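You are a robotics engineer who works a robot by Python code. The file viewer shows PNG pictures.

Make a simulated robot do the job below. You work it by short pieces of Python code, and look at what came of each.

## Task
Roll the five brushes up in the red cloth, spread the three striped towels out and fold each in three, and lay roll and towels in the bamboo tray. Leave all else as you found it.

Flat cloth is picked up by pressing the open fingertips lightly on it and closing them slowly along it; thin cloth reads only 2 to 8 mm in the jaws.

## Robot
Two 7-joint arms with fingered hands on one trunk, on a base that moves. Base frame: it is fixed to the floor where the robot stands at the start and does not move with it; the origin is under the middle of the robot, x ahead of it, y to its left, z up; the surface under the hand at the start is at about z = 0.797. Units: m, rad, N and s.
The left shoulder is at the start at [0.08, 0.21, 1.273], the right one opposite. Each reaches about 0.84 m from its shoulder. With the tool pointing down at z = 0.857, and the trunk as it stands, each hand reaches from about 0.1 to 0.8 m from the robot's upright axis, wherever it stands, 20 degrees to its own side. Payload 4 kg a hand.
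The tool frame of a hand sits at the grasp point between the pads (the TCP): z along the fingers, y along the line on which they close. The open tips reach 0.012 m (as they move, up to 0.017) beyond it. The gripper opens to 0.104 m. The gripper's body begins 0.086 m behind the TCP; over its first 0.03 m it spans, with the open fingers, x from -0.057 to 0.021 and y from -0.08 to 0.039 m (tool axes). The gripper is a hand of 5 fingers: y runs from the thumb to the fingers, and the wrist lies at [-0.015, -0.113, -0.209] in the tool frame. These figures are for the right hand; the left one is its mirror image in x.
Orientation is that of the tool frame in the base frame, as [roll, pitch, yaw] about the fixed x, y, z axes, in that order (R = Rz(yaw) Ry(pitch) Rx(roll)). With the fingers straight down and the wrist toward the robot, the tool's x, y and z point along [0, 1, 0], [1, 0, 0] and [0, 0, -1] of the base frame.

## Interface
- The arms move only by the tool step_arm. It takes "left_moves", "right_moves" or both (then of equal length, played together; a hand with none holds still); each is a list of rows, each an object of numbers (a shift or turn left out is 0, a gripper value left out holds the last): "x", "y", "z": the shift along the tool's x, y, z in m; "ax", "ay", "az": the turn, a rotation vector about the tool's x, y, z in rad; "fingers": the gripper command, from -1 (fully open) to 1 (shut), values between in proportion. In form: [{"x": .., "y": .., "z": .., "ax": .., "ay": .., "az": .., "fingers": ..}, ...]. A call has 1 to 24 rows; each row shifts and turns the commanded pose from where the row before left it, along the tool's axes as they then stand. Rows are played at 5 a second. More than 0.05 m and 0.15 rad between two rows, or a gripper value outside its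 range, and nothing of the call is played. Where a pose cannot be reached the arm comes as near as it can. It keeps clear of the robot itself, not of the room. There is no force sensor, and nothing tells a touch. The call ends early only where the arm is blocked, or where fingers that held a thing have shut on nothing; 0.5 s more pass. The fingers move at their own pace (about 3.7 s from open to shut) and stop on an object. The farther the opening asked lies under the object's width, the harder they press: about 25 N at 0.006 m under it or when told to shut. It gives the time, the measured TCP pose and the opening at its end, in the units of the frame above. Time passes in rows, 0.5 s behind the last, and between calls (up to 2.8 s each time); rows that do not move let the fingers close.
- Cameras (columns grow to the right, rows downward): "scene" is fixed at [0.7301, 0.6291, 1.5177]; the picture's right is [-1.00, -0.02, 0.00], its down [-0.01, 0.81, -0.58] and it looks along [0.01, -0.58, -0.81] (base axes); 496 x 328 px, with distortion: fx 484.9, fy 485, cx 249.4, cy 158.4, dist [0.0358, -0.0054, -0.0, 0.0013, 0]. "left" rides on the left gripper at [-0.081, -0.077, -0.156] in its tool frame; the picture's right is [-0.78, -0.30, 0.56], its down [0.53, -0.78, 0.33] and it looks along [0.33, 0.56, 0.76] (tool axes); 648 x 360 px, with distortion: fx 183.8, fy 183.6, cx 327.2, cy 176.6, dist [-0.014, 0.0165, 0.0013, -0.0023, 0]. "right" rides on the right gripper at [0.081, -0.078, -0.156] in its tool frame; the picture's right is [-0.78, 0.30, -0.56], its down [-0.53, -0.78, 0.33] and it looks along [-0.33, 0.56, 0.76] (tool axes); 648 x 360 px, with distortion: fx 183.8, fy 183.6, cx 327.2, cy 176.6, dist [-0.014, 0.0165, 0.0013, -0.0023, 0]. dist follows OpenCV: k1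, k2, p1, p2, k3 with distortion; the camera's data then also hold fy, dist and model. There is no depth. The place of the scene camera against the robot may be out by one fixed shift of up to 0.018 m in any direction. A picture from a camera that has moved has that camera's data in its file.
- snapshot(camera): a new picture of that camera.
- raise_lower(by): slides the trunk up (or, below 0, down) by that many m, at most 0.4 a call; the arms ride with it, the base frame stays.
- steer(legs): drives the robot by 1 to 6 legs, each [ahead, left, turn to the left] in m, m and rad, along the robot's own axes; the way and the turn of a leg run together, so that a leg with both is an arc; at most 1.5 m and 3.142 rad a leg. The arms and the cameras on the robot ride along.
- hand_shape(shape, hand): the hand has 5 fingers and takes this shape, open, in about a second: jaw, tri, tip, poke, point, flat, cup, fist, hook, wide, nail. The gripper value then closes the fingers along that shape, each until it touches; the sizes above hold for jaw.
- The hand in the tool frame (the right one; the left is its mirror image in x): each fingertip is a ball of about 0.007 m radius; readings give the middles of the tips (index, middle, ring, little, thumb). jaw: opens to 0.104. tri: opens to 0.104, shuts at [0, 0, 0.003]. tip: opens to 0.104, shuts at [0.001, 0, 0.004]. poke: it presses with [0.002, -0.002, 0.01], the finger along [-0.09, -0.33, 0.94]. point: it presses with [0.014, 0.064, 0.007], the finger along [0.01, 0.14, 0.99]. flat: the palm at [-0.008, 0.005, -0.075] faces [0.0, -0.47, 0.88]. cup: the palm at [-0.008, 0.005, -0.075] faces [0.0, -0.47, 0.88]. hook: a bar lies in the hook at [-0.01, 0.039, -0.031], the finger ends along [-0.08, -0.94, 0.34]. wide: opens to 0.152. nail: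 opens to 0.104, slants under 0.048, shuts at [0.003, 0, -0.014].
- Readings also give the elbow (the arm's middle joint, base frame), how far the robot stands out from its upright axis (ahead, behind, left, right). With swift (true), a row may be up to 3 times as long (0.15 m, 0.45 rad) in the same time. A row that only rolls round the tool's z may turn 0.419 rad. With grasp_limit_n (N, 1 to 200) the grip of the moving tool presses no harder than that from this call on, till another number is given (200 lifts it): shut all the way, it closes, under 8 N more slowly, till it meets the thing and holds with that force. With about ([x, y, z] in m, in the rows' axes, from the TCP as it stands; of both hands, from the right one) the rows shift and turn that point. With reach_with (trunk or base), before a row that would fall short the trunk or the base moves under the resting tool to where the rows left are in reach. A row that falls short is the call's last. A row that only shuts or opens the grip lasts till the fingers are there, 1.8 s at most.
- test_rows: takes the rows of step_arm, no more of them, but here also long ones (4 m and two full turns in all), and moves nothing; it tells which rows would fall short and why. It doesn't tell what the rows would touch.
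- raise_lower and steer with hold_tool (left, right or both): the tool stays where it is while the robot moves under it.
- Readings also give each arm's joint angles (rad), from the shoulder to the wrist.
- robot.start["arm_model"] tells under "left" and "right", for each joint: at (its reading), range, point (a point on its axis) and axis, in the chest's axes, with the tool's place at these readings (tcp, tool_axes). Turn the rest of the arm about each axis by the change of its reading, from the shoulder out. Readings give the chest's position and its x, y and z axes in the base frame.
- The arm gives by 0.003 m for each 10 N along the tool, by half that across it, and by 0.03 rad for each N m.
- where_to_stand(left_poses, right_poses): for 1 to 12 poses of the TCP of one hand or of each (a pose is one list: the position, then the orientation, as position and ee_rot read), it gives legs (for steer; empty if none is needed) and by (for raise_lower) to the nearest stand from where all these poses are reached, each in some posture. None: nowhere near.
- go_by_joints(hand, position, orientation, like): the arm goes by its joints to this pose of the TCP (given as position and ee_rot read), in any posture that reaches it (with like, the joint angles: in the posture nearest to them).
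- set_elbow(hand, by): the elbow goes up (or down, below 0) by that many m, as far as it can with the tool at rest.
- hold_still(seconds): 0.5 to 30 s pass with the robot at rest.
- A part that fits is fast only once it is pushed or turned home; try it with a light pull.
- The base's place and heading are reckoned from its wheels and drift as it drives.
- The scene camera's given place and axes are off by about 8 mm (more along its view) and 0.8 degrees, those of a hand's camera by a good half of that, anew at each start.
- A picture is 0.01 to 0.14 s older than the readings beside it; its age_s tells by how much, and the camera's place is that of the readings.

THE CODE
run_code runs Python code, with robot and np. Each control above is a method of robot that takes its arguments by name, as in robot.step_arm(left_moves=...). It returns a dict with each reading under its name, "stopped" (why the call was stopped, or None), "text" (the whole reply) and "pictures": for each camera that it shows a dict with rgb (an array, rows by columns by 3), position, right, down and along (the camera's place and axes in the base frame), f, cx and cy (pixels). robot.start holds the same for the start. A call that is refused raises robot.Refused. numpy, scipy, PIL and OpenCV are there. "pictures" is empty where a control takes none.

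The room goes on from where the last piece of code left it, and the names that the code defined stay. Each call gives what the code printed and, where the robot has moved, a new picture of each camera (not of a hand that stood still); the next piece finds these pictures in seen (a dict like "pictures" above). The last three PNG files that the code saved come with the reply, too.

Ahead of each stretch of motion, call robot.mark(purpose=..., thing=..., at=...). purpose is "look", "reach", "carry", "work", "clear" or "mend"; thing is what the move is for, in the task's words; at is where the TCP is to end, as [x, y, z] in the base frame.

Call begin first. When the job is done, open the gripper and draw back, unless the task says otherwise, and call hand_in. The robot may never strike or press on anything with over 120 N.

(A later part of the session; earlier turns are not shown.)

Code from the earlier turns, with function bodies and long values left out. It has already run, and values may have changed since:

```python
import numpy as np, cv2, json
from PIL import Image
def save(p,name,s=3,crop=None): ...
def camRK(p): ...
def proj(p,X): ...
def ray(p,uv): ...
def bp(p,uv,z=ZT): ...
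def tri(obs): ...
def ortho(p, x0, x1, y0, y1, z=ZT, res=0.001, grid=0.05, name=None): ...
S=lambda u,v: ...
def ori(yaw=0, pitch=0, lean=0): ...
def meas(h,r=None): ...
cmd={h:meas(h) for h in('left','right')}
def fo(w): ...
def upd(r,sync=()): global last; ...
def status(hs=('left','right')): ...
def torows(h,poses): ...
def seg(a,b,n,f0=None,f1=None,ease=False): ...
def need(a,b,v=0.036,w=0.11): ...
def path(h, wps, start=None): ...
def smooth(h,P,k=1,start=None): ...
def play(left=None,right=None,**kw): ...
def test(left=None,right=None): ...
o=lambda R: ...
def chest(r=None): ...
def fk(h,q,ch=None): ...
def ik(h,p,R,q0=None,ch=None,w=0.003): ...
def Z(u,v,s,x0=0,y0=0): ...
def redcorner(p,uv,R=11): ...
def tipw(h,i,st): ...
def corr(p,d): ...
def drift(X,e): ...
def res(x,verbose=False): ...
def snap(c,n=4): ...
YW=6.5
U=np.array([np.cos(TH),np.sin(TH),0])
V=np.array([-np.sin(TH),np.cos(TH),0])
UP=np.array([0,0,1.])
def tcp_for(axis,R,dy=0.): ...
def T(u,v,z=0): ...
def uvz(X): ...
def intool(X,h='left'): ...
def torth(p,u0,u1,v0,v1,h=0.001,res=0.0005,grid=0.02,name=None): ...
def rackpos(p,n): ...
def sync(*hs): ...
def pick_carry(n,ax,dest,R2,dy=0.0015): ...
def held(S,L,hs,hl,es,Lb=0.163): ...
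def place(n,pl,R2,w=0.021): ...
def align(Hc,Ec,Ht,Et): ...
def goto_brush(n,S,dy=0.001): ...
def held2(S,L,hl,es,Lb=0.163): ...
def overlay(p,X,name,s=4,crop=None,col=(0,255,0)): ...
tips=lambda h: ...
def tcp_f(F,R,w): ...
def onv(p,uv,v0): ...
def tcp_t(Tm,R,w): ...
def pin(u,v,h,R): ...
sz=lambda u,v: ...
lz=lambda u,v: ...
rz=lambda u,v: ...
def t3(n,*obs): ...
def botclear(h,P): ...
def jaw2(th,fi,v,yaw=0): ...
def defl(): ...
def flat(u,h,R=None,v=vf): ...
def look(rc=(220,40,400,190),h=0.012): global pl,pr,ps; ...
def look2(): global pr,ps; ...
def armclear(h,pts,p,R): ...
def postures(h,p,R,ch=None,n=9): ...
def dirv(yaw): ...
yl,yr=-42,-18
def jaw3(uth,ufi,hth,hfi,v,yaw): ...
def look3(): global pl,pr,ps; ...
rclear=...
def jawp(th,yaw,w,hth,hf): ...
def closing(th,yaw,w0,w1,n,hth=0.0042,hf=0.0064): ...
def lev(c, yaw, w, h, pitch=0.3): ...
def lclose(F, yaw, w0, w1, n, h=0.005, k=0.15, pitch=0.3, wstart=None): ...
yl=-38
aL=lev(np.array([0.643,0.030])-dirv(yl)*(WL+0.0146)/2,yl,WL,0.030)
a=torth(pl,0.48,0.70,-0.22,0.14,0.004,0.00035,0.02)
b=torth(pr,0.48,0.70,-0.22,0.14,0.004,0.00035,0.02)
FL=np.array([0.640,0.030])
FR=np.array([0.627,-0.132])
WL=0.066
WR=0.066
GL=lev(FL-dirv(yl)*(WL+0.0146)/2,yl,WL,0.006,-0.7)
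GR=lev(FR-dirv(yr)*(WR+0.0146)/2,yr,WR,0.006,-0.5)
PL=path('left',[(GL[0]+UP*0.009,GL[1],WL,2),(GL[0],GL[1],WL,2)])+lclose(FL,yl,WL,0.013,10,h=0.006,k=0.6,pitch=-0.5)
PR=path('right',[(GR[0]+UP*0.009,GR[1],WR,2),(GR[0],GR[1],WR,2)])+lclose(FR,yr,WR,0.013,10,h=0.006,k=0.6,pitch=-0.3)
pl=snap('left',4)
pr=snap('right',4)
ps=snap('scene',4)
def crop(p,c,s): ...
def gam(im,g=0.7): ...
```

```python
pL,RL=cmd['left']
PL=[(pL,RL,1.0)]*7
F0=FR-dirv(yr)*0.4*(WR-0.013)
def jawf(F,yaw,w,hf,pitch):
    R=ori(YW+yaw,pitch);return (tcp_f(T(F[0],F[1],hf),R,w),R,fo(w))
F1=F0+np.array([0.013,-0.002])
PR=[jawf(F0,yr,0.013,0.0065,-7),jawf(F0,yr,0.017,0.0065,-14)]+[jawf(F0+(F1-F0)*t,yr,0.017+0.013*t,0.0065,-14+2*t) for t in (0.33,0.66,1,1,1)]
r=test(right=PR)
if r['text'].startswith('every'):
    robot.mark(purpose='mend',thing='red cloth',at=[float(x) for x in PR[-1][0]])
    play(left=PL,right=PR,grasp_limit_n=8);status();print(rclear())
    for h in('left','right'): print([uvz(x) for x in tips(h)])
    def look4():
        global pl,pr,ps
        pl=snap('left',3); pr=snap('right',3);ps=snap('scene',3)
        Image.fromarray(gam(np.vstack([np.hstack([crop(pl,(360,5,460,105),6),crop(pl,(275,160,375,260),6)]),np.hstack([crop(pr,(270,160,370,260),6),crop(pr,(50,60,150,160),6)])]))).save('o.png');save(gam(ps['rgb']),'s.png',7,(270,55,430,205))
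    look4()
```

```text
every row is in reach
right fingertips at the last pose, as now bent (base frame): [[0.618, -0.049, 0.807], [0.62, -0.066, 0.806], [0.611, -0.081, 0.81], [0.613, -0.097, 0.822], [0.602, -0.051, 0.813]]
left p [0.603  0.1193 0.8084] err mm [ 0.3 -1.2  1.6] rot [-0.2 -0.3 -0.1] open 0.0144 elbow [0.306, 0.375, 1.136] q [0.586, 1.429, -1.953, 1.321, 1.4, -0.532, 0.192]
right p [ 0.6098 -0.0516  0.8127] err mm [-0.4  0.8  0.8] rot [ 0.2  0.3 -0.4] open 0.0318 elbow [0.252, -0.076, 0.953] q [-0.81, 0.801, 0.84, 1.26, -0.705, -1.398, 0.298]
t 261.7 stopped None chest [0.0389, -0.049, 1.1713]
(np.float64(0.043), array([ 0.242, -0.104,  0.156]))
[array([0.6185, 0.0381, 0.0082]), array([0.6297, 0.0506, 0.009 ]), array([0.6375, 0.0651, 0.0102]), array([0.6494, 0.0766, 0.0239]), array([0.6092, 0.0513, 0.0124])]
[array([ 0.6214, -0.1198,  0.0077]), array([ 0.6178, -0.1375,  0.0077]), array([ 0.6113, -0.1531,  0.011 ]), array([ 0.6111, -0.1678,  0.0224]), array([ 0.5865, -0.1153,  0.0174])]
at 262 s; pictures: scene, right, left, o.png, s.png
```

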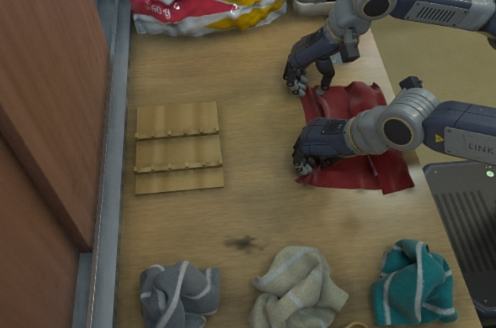

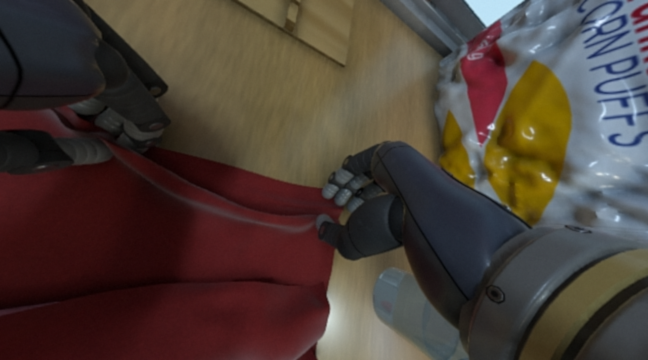

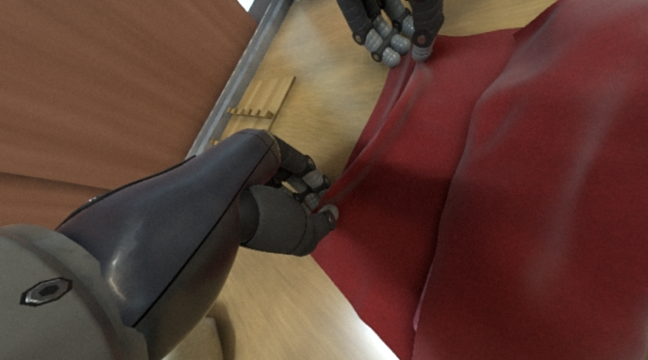

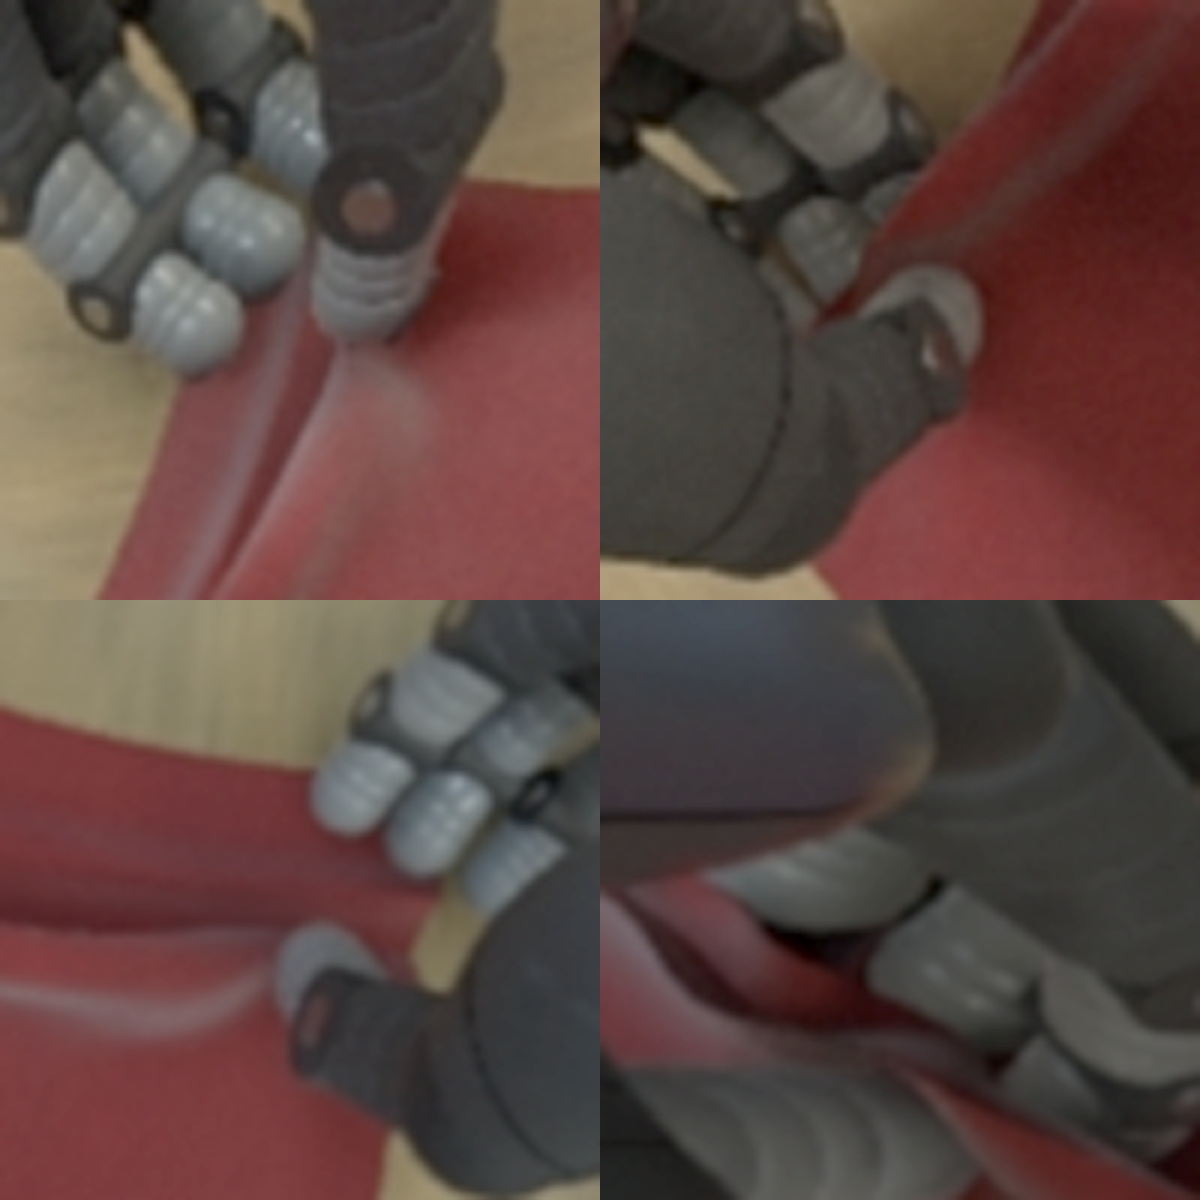

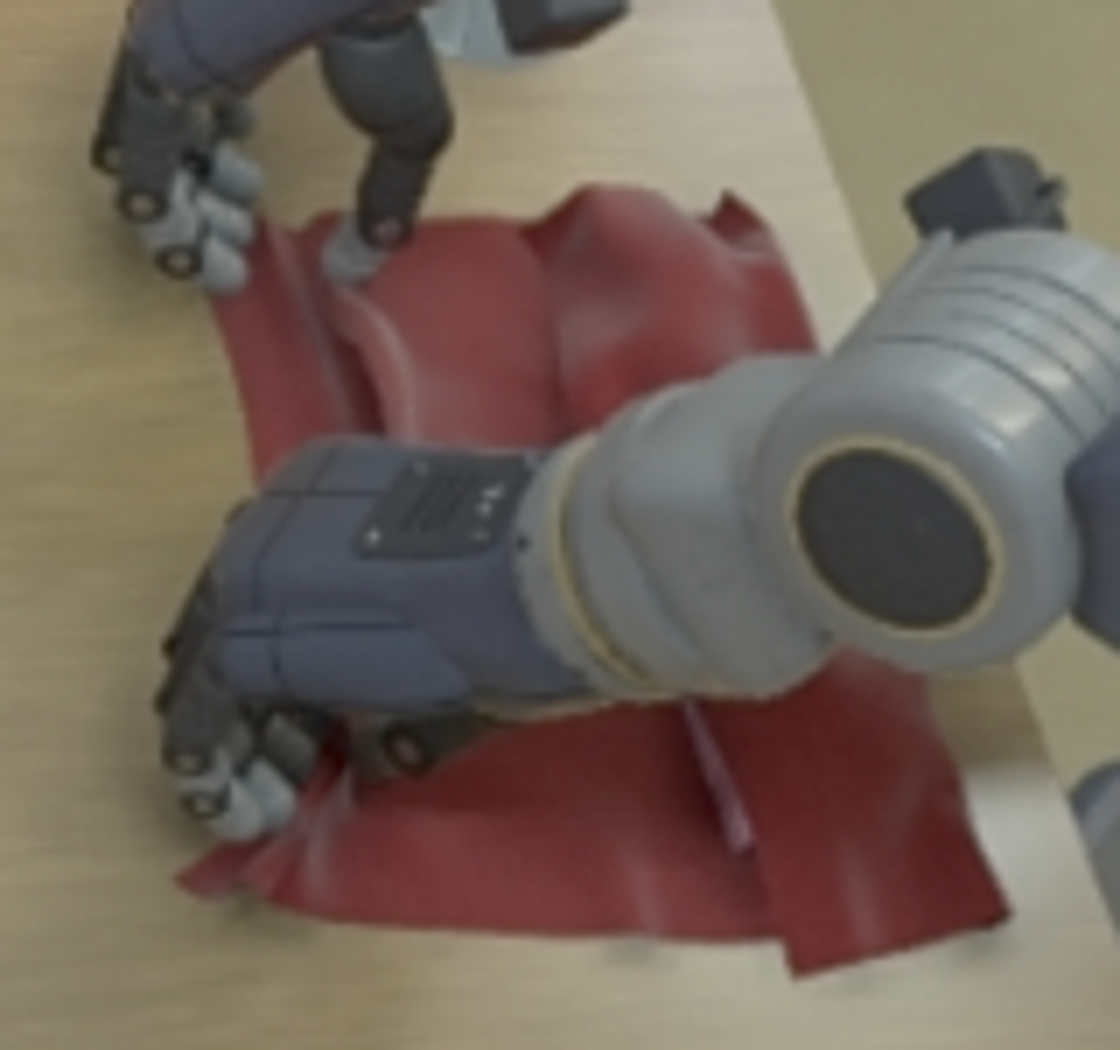

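```python
PR=[jawf(F1,yr,0.036,0.0065,-11),jawf(F1,yr,0.042,0.0065,-9),jawf(F1,yr,0.043,0.0063,-5),jawf(F1,yr,0.043,0.006,-1),jawf(F1,yr,0.043,0.0058,1.2),jawf(F1,yr,0.043,0.0058,1.2)]
PR+=lclose(F1,yr,0.043,0.001,9,h=0.0052,k=0.3,pitch=1.4)
PR+=[PR[-1]]*3
robot.mark(purpose='reach',thing='red cloth',at=[float(x) for x in PR[-1][0]])
play(right=PR,grasp_limit_n=8);status();print(rclear())
for h in('left','right'): print([uvz(x) for x in tips(h)])
look4()
```

```text
left p [0.6027 0.12   0.8083] err mm [ 0.  -0.5  1.5] rot [-0.1 -0.2 -0.1] open 0.0108 elbow [0.306, 0.375, 1.137] q [0.588, 1.429, -1.953, 1.321, 1.4, -0.532, 0.192]
right p [ 0.5943 -0.0502  0.8078] err mm [ 0.6 -1.2  1.8] rot [-0.2 -0.2  0. ] open 0.0141 elbow [0.197, -0.105, 0.914] q [-0.988, 0.585, 0.812, 1.452, -0.726, -1.243, 0.463]
t 266.2 stopped None chest [0.0386, -0.0492, 1.1713]
(np.float64(0.062), array([ 0.183, -0.127,  0.117]))
[array([0.6171, 0.0393, 0.008 ]), array([0.629 , 0.052 , 0.0079]), array([0.6358, 0.0669, 0.0099]), array([0.6476, 0.078 , 0.0235]), array([0.6091, 0.0515, 0.0104])]
[array([ 0.5967, -0.1148,  0.0083]), array([ 0.5938, -0.1322,  0.008 ]), array([ 0.5856, -0.1465,  0.0109]), array([ 0.5822, -0.1613,  0.0234]), array([ 0.5818, -0.1145,  0.0113])]
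at 266 s; pictures: scene, right, left, o.png, s.png
```

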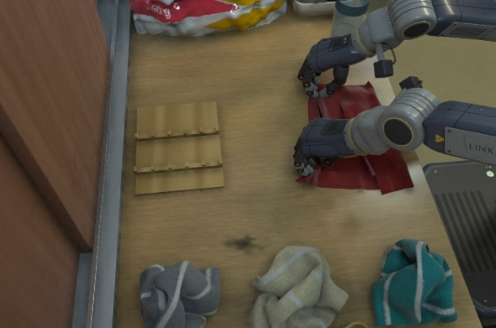

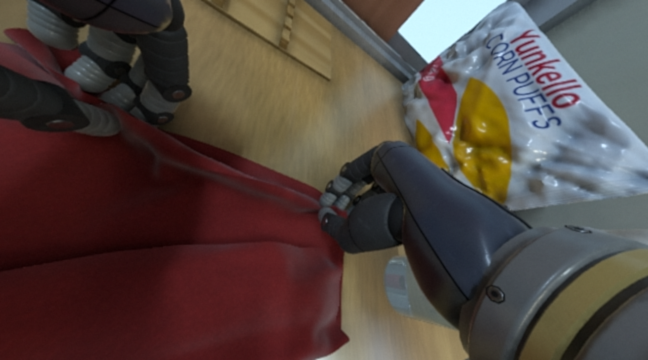

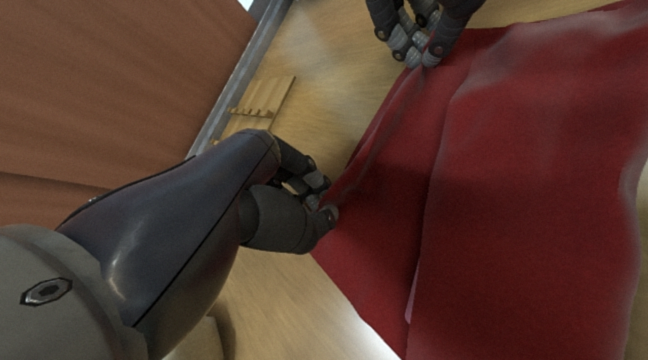

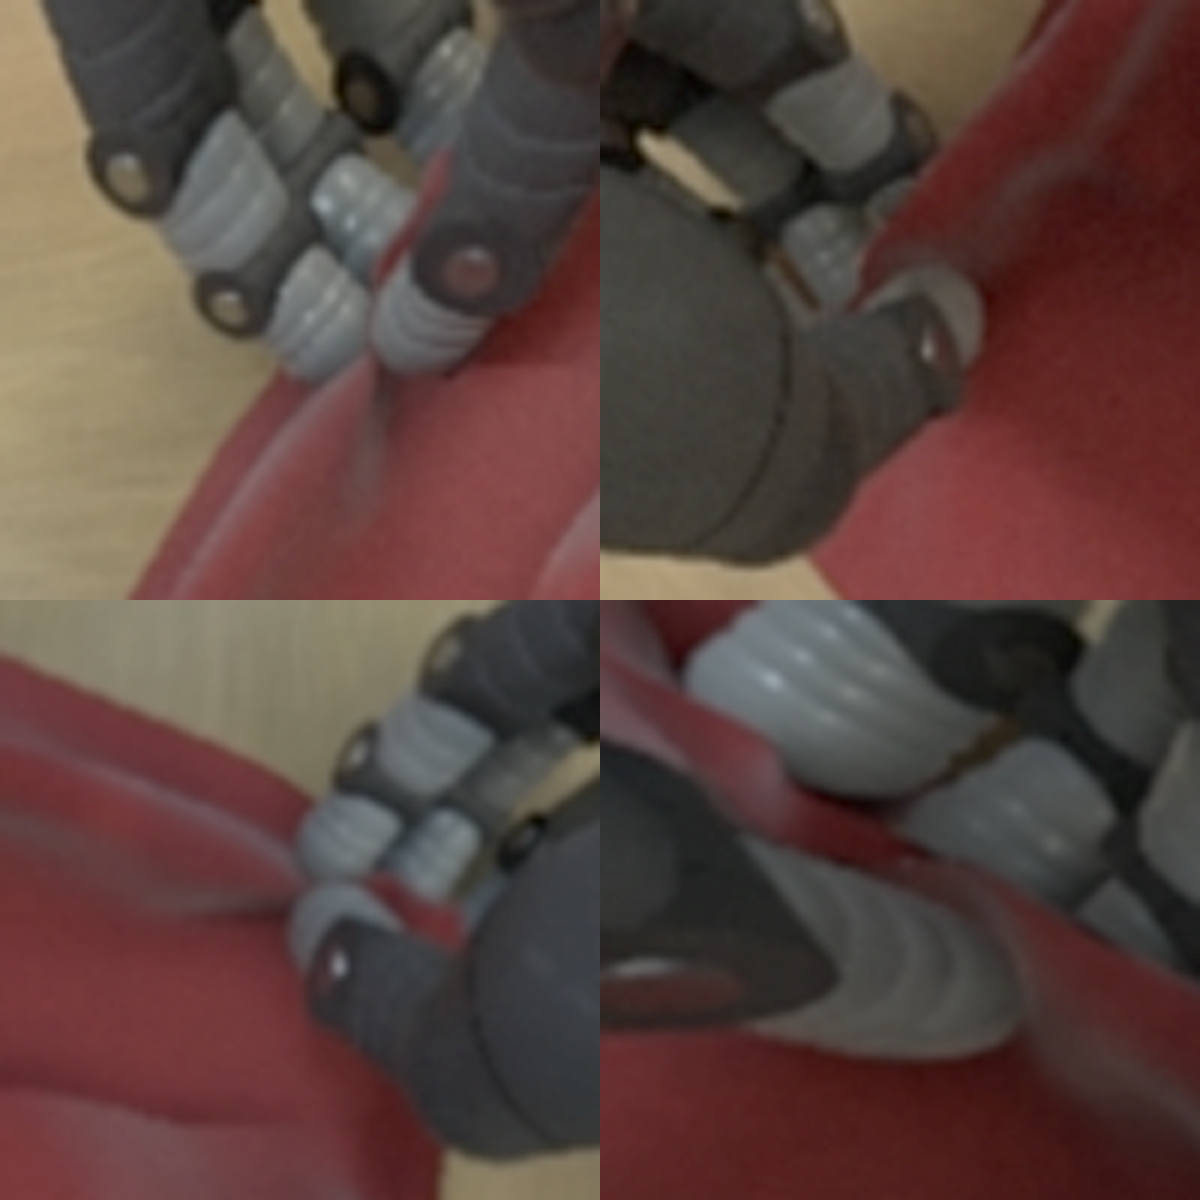

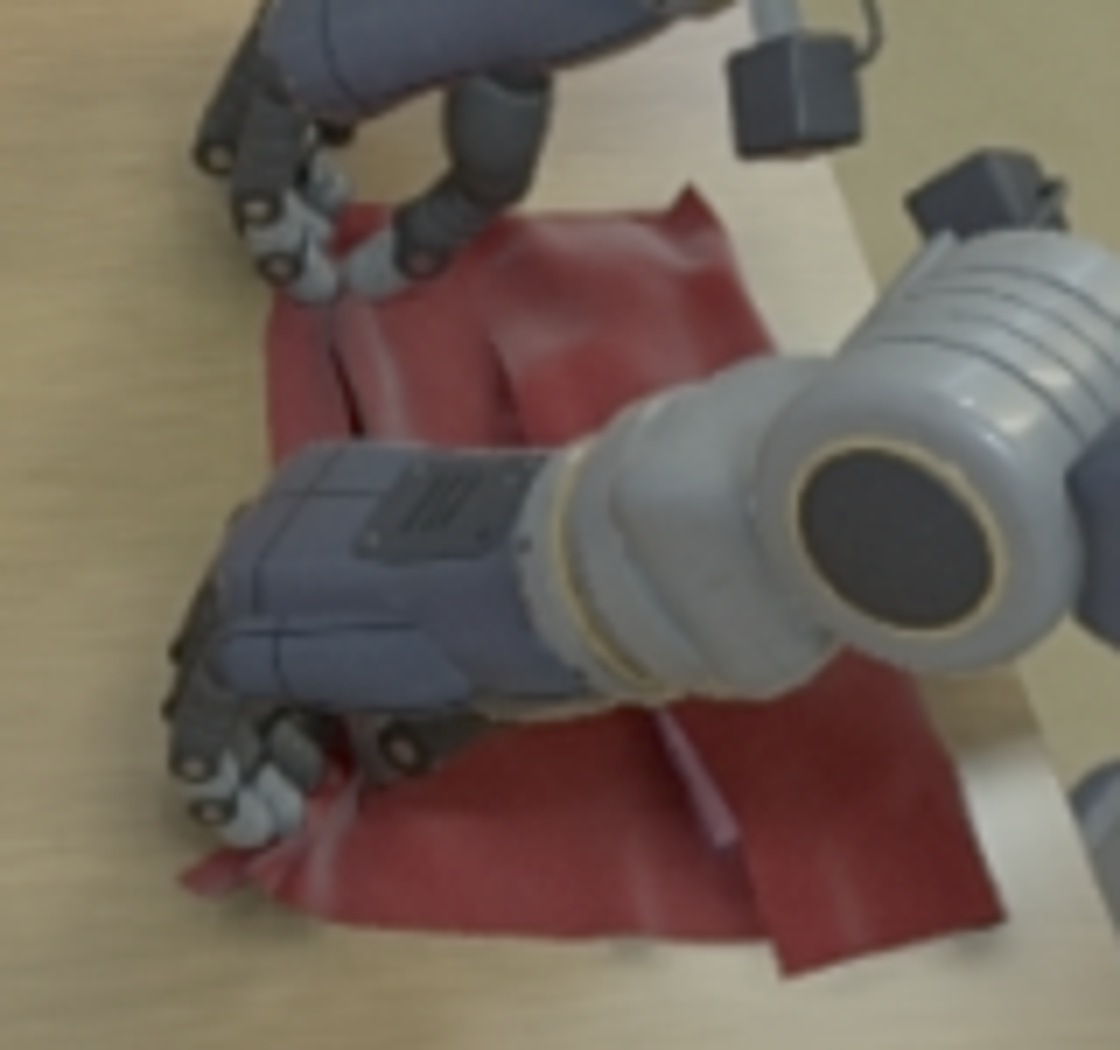

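```python
pL,RL=cmd['left'];pR,RR=cmd['right']
d=U*0.035+V*0.03
PL=smooth('left',path('left',[(pL+UP*0.012,RL,None,2),(pL+UP*0.022+d,RL,None,6)]))
PR=smooth('right',path('right',[(pR+UP*0.012,RR,None,2),(pR+UP*0.016+d-U*0.004,RR,None,6)]))
robot.mark(purpose='work',thing='red cloth with the five brushes',at=[float(x) for x in PR[-1][0]])
play(left=PL,right=PR);status();print(rclear())
for h in('left','right'): print([uvz(x) for x in tips(h)])
pl=snap('left',2); pr=snap('right',2);ps=snap('scene',3);save(pl,'l.png',2);save(pr,'r.png',2);save(gam(ps['rgb']),'s.png',6,(240,55,430,225))
```

```text
left p [0.6336 0.1538 0.8284] err mm [-0.5 -0.5 -0.4] rot [ 0.1 -0.3 -0.1] open 0.0108 elbow [0.303, 0.378, 1.135] q [0.6, 1.433, -1.862, 1.192, 1.6, -0.614, -0.082]
right p [ 0.6217 -0.0159  0.8215] err mm [ 0.6 -0.2 -0.5] rot [ 0.1 -0.2 -0. ] open 0.0117 elbow [0.222, -0.078, 0.938] q [-0.934, 0.733, 0.78, 1.29, -0.817, -1.227, 0.494]
t 268.1 stopped None chest [0.0398, -0.0485, 1.1702]
(np.float64(0.096), array([ 0.213, -0.102,  0.141]))
[array([0.6516, 0.0693, 0.0281]), array([0.6635, 0.0821, 0.0279]), array([0.6703, 0.097 , 0.0299]), array([0.6822, 0.1081, 0.0435]), array([0.6437, 0.0816, 0.0305])]
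[array([ 0.6267, -0.0832,  0.0227]), array([ 0.6238, -0.1004,  0.0212]), array([ 0.6151, -0.1154,  0.025 ]), array([ 0.6135, -0.1294,  0.0372]), array([ 0.6138, -0.0837,  0.0246])]
at 269 s; pictures: scene, right, left, l.png, r.png, s.png
```

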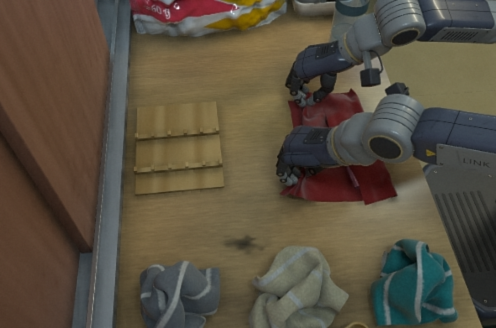

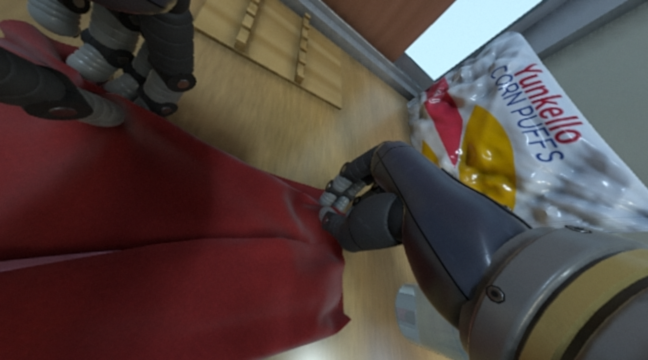

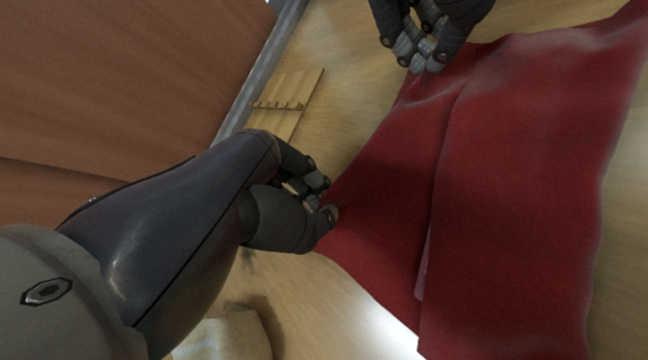

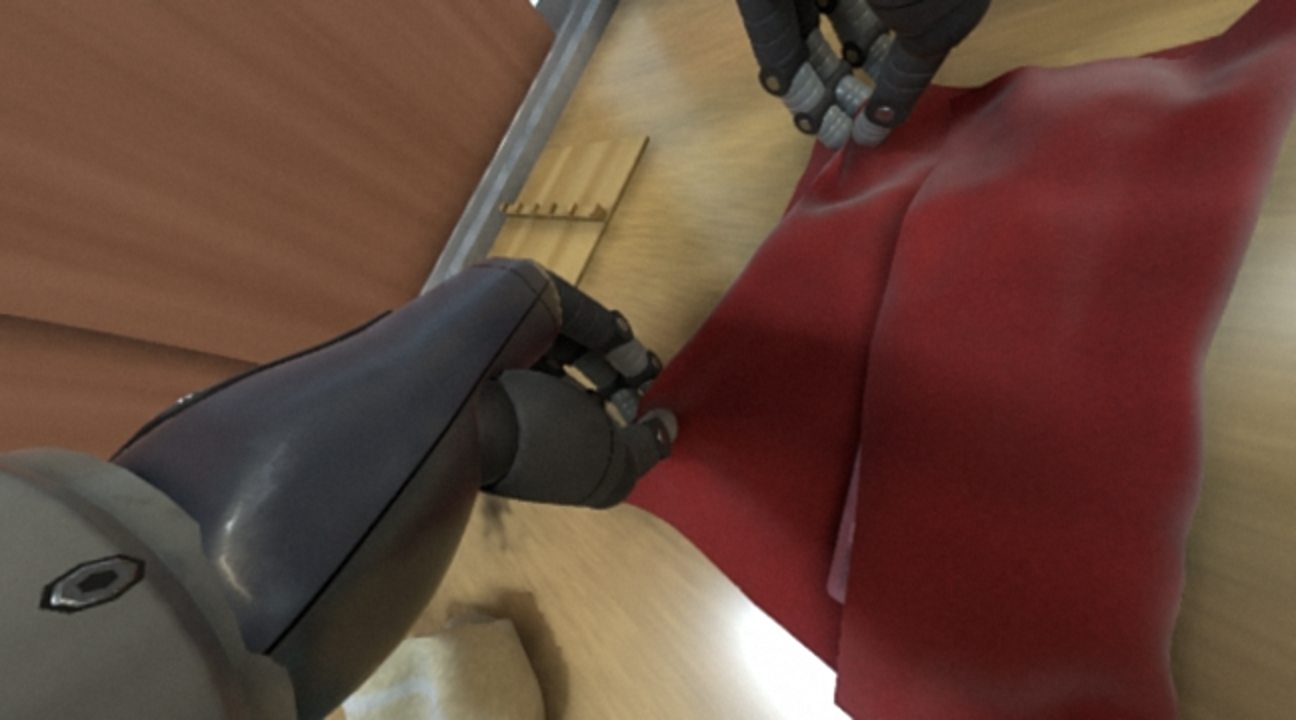

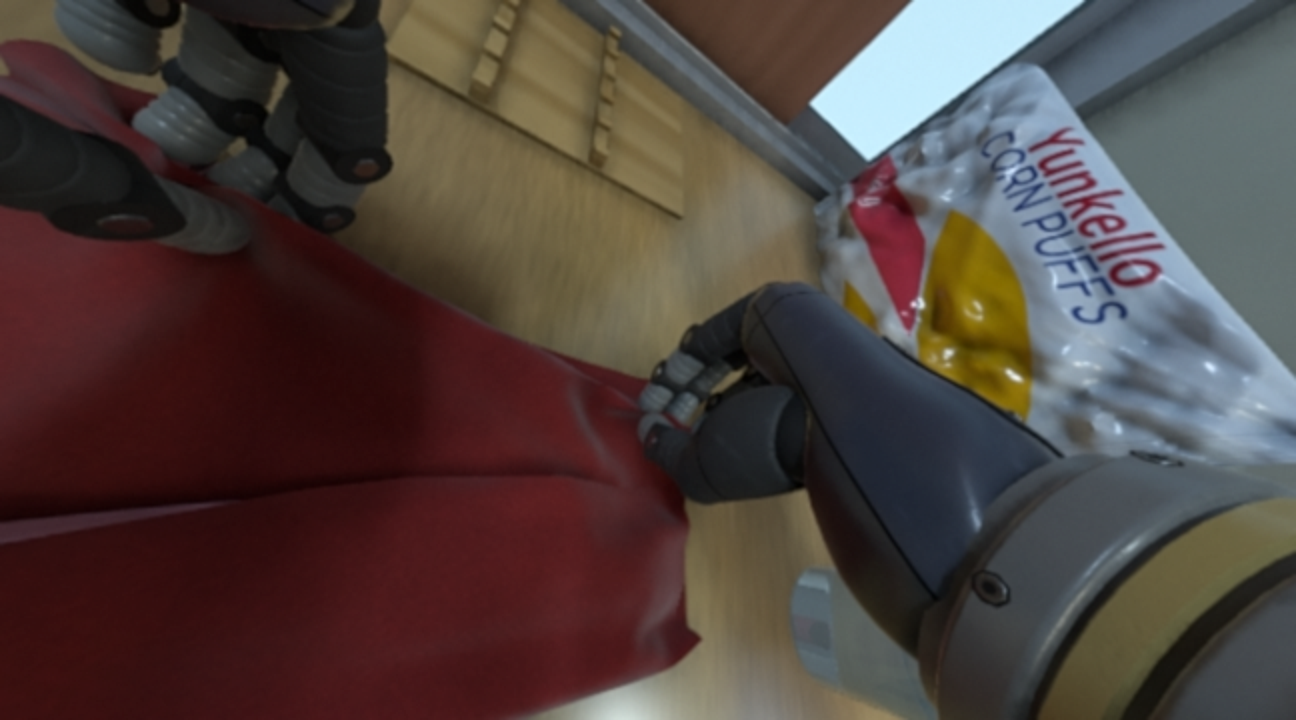

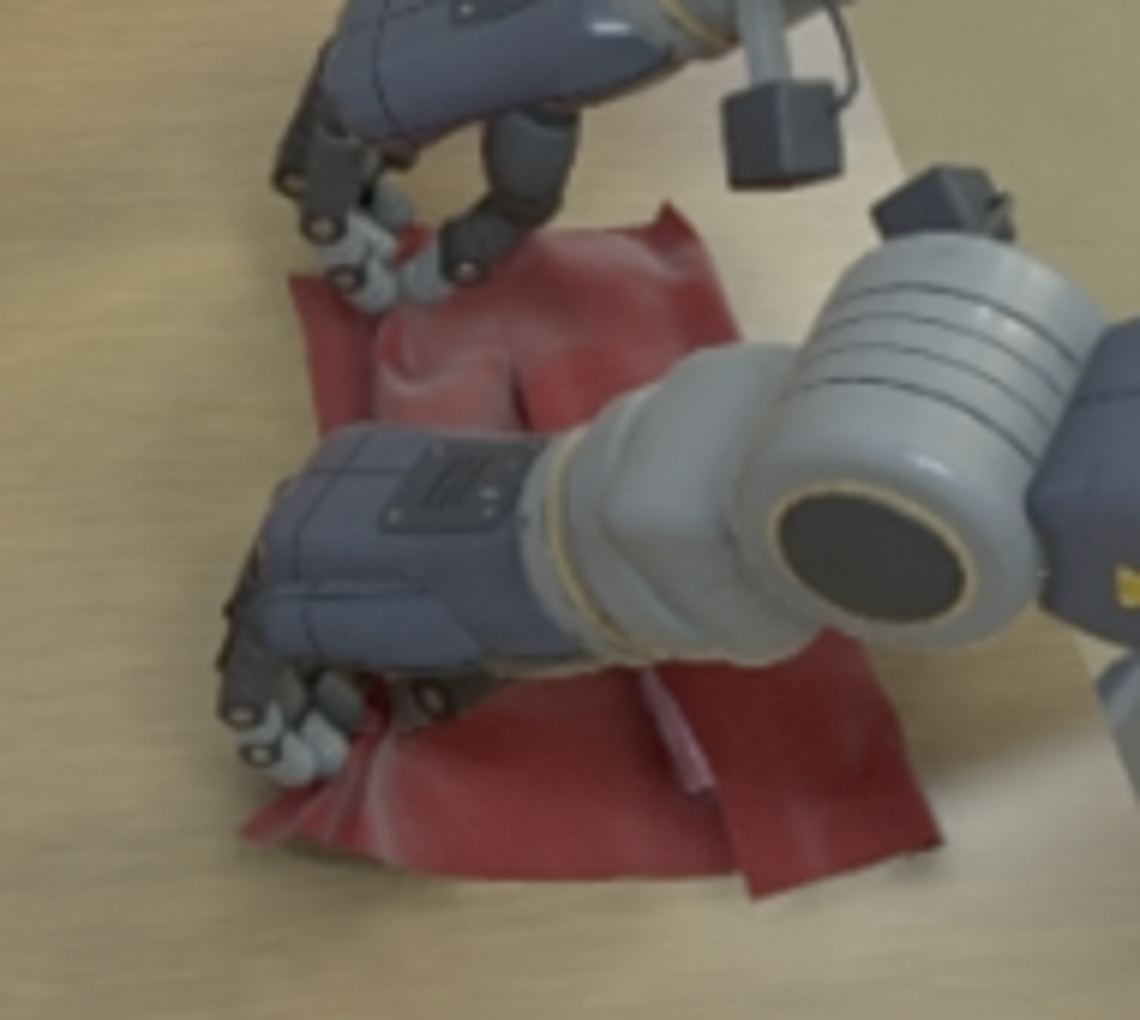

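```python
a=torth(pl,0.46,0.70,-0.18,0.18,0.012,0.0004,0.02);b=torth(ps,0.46,0.70,-0.18,0.18,0.012,0.0004,0.02)
Image.fromarray(gam(np.vstack([a,b]))).save('o.png')
```

```text
at 269 s; pictures: o.png
```

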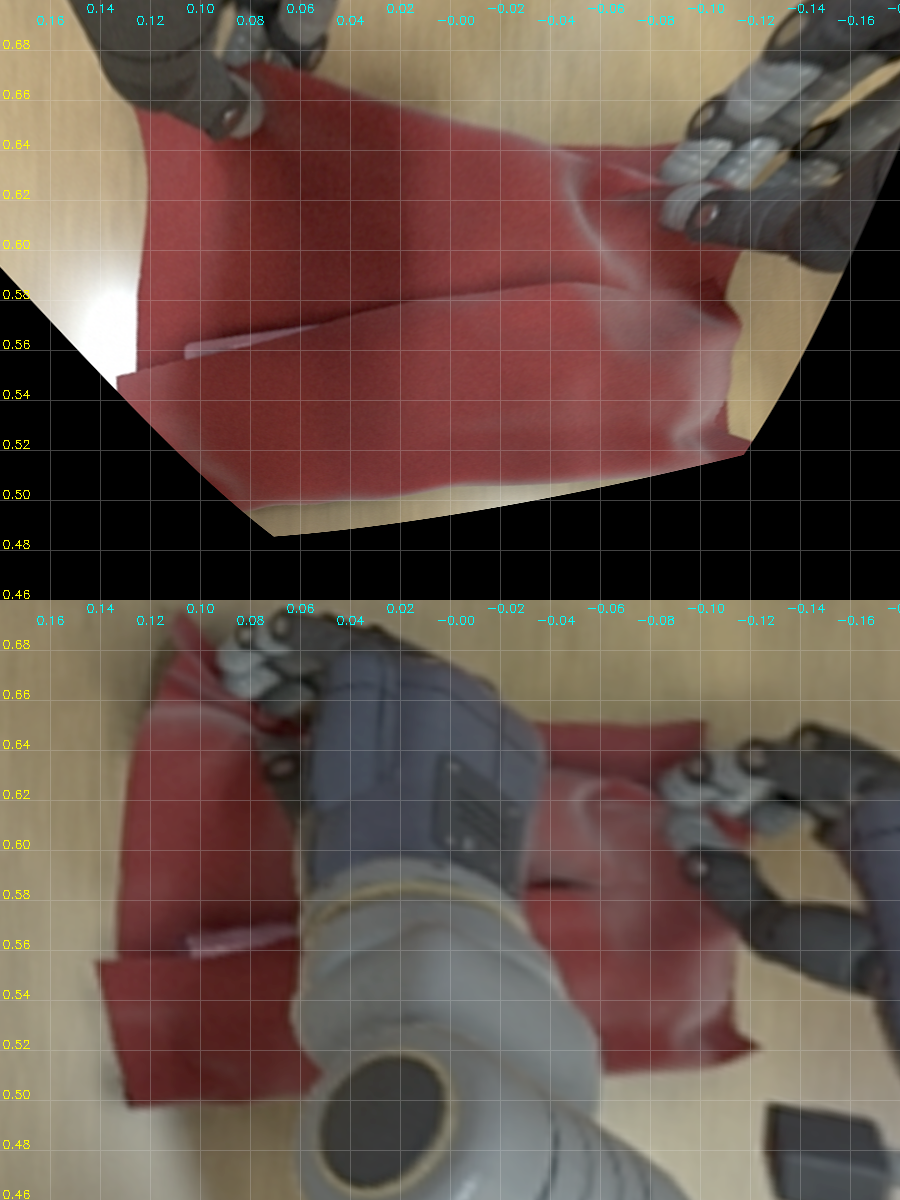

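```python
def pinat(h):
    p,R=cmd[h];return uvz(p+R@np.array([0,0,0.003]))
print(pinat('left'),pinat('right'))
RL=ori(YW-38,0);RR=ori(YW-16,0)
vL,vR=0.083,-0.088
def PP(u,v,h,R): return (pin(u,v,h,R),R,None)
WLs=[(0.645,0.045),(0.634,0.062),(0.618,0.078),(0.598,0.091),(0.578,0.100),(0.562,0.107),(0.550,0.114),(0.542,0.120)]
WRs=[(0.617,0.028),(0.611,0.036),(0.602,0.044),(0.592,0.051),(0.582,0.059),(0.572,0.067),(0.562,0.075),(0.553,0.083)]
PL=[PP(u,vL,h,RL) for u,h in WLs];PR=[PP(u,vR,h,RR) for u,h in WRs]
r=test(left=PL,right=PR)
if r['text'].startswith('every'):
    robot.mark(purpose='work',thing='red cloth with the five brushes',at=[float(x) for x in PR[-1][0]])
    play(left=PL,right=PR);status();print(rclear())
    pl=snap('left',2); pr=snap('right',2);ps=snap('scene',3);save(pl,'l.png',2);save(pr,'r.png',2);save(gam(ps['rgb']),'s.png',6,(260,55,450,225))
```

```text
[0.6474 0.0815 0.0288] [ 0.6154 -0.0859  0.022 ]
every row is in reach
left fingertips at the last pose, as now bent (base frame): [[0.535, 0.132, 0.917], [0.545, 0.146, 0.917], [0.551, 0.162, 0.919], [0.561, 0.174, 0.933], [0.526, 0.144, 0.92]]
right fingertips at the last pose, as now bent (base frame): [[0.57, -0.021, 0.881], [0.569, -0.038, 0.88], [0.564, -0.054, 0.883], [0.563, -0.069, 0.895], [0.557, -0.024, 0.883]]
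left p [0.5283 0.1436 0.92  ] err mm [-0.8 -0.2  0. ] rot [ 0.1 -0.  -0.1] open 0.0108 elbow [0.241, 0.424, 1.22] q [0.859, 1.716, -1.845, 1.761, 1.463, -0.653, 0.325]
right p [ 0.5586 -0.0249  0.8823] err mm [-0.8 -0.1 -0.7] rot [ 0.2 -0.  -0.1] open 0.0117 elbow [0.194, -0.075, 0.932] q [-1.08, 0.698, 0.791, 1.616, -0.794, -1.478, 0.36]
t 271.3 stopped None chest [0.039, -0.0486, 1.1708]
(np.float64(0.086), array([ 0.184, -0.096,  0.135]))
at 272 s; pictures: scene, right, left, l.png, r.png, s.png
```

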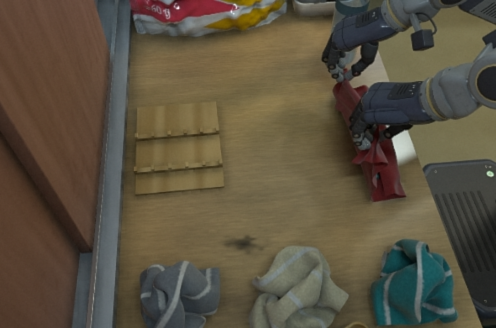

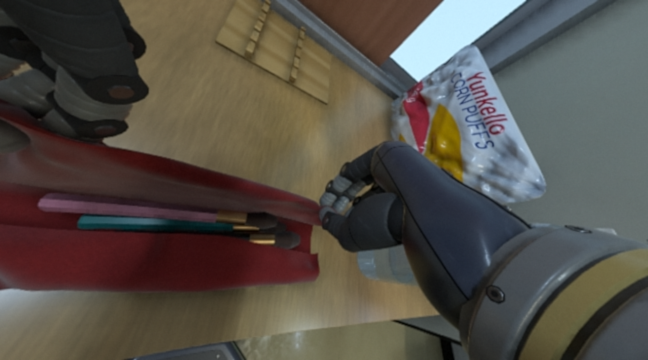

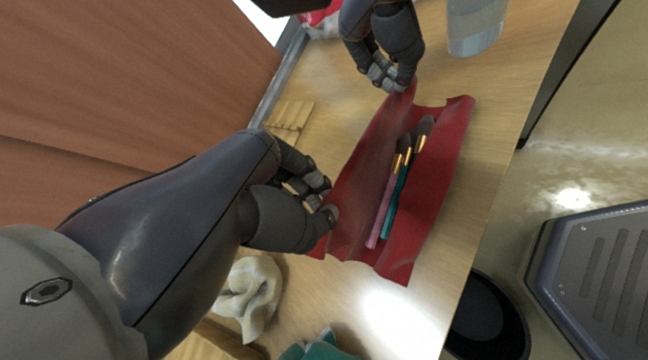

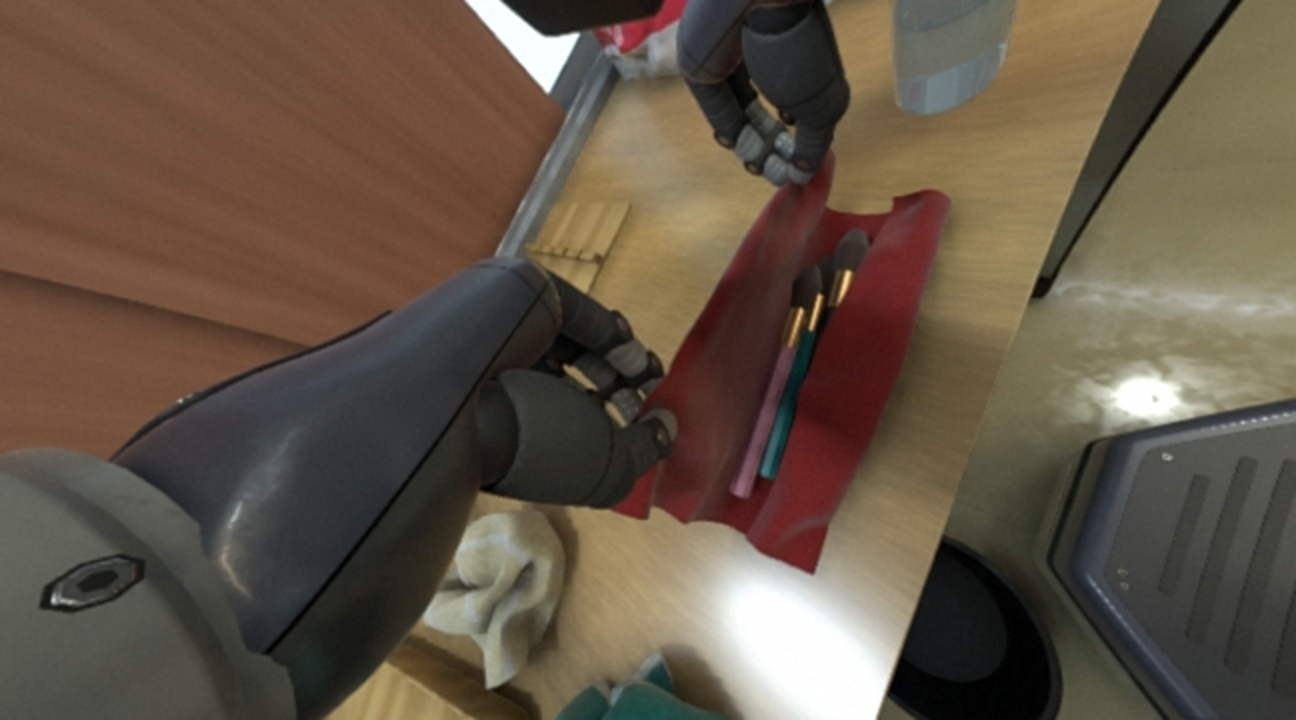

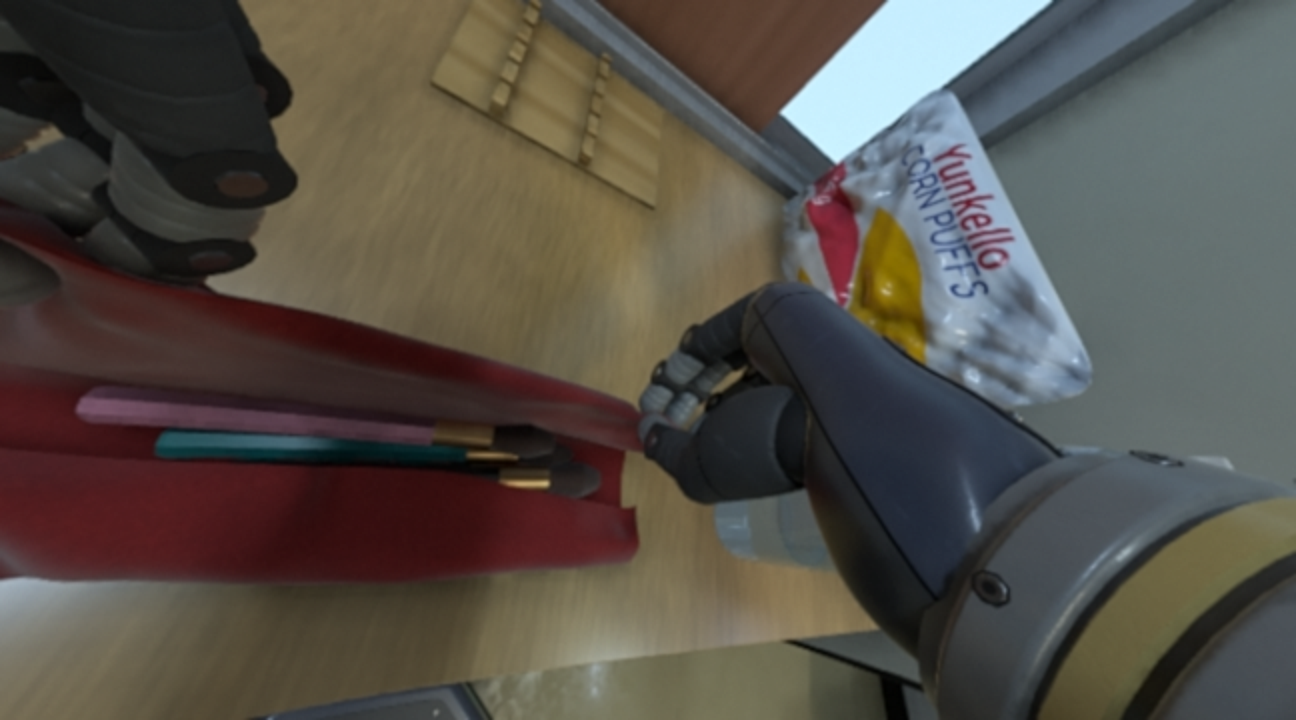

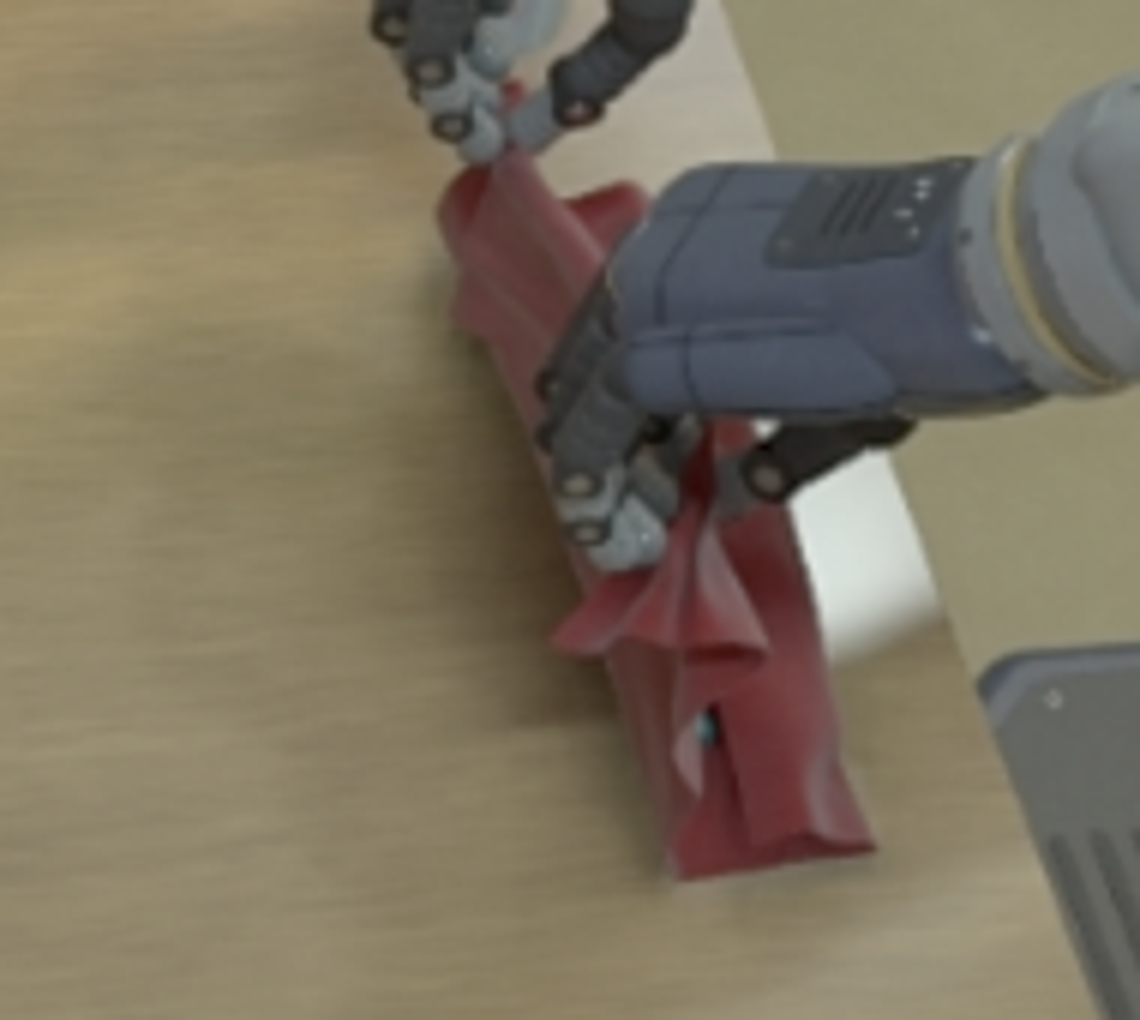

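```python
pl=snap('left',3); pr=snap('right',3)
a=torth(pl,0.44,0.62,-0.16,0.18,0.010,0.0003,0.02);b=torth(pr,0.44,0.62,-0.16,0.18,0.010,0.0003,0.02)
Image.fromarray(gam(np.vstack([a,b]))).save('o.png')
z2=lambda x,y:np.array([(x+.5)/2-.5,(y+.5)/2-.5])
for n,l,r in [('purple end',(741,494),(82,408)),('teal end',(769,475),(160,444)),('purple ferrule',(795,328),(463,435)),('teal ferr',(816,312),(490,456)),('third ferr',(841,288),(524,479)),('flap corner R',(893,198),(622,508))]:
    t3(n,(pl,z2(*l)),(pr,z2(*r)))
save(gam(pl['rgb']),'l.png',6,(290,70,500,300))
```

```text
purple end [0.5283 0.1074 0.0183] [0.0004, 0.0004]
teal end [0.519  0.0886 0.0123] [0.0, 0.0]
purple ferrule [ 0.5395 -0.0096  0.0215] [0.0, 0.0]
teal ferr [ 0.532  -0.026   0.0172] [0.0001, 0.0001]
third ferr [ 0.5228 -0.0468  0.017 ] [0.0002, 0.0002]
flap corner R [ 0.5118 -0.1054  0.0312] [0.0021, 0.0021]
at 276 s; pictures: o.png, l.png
```

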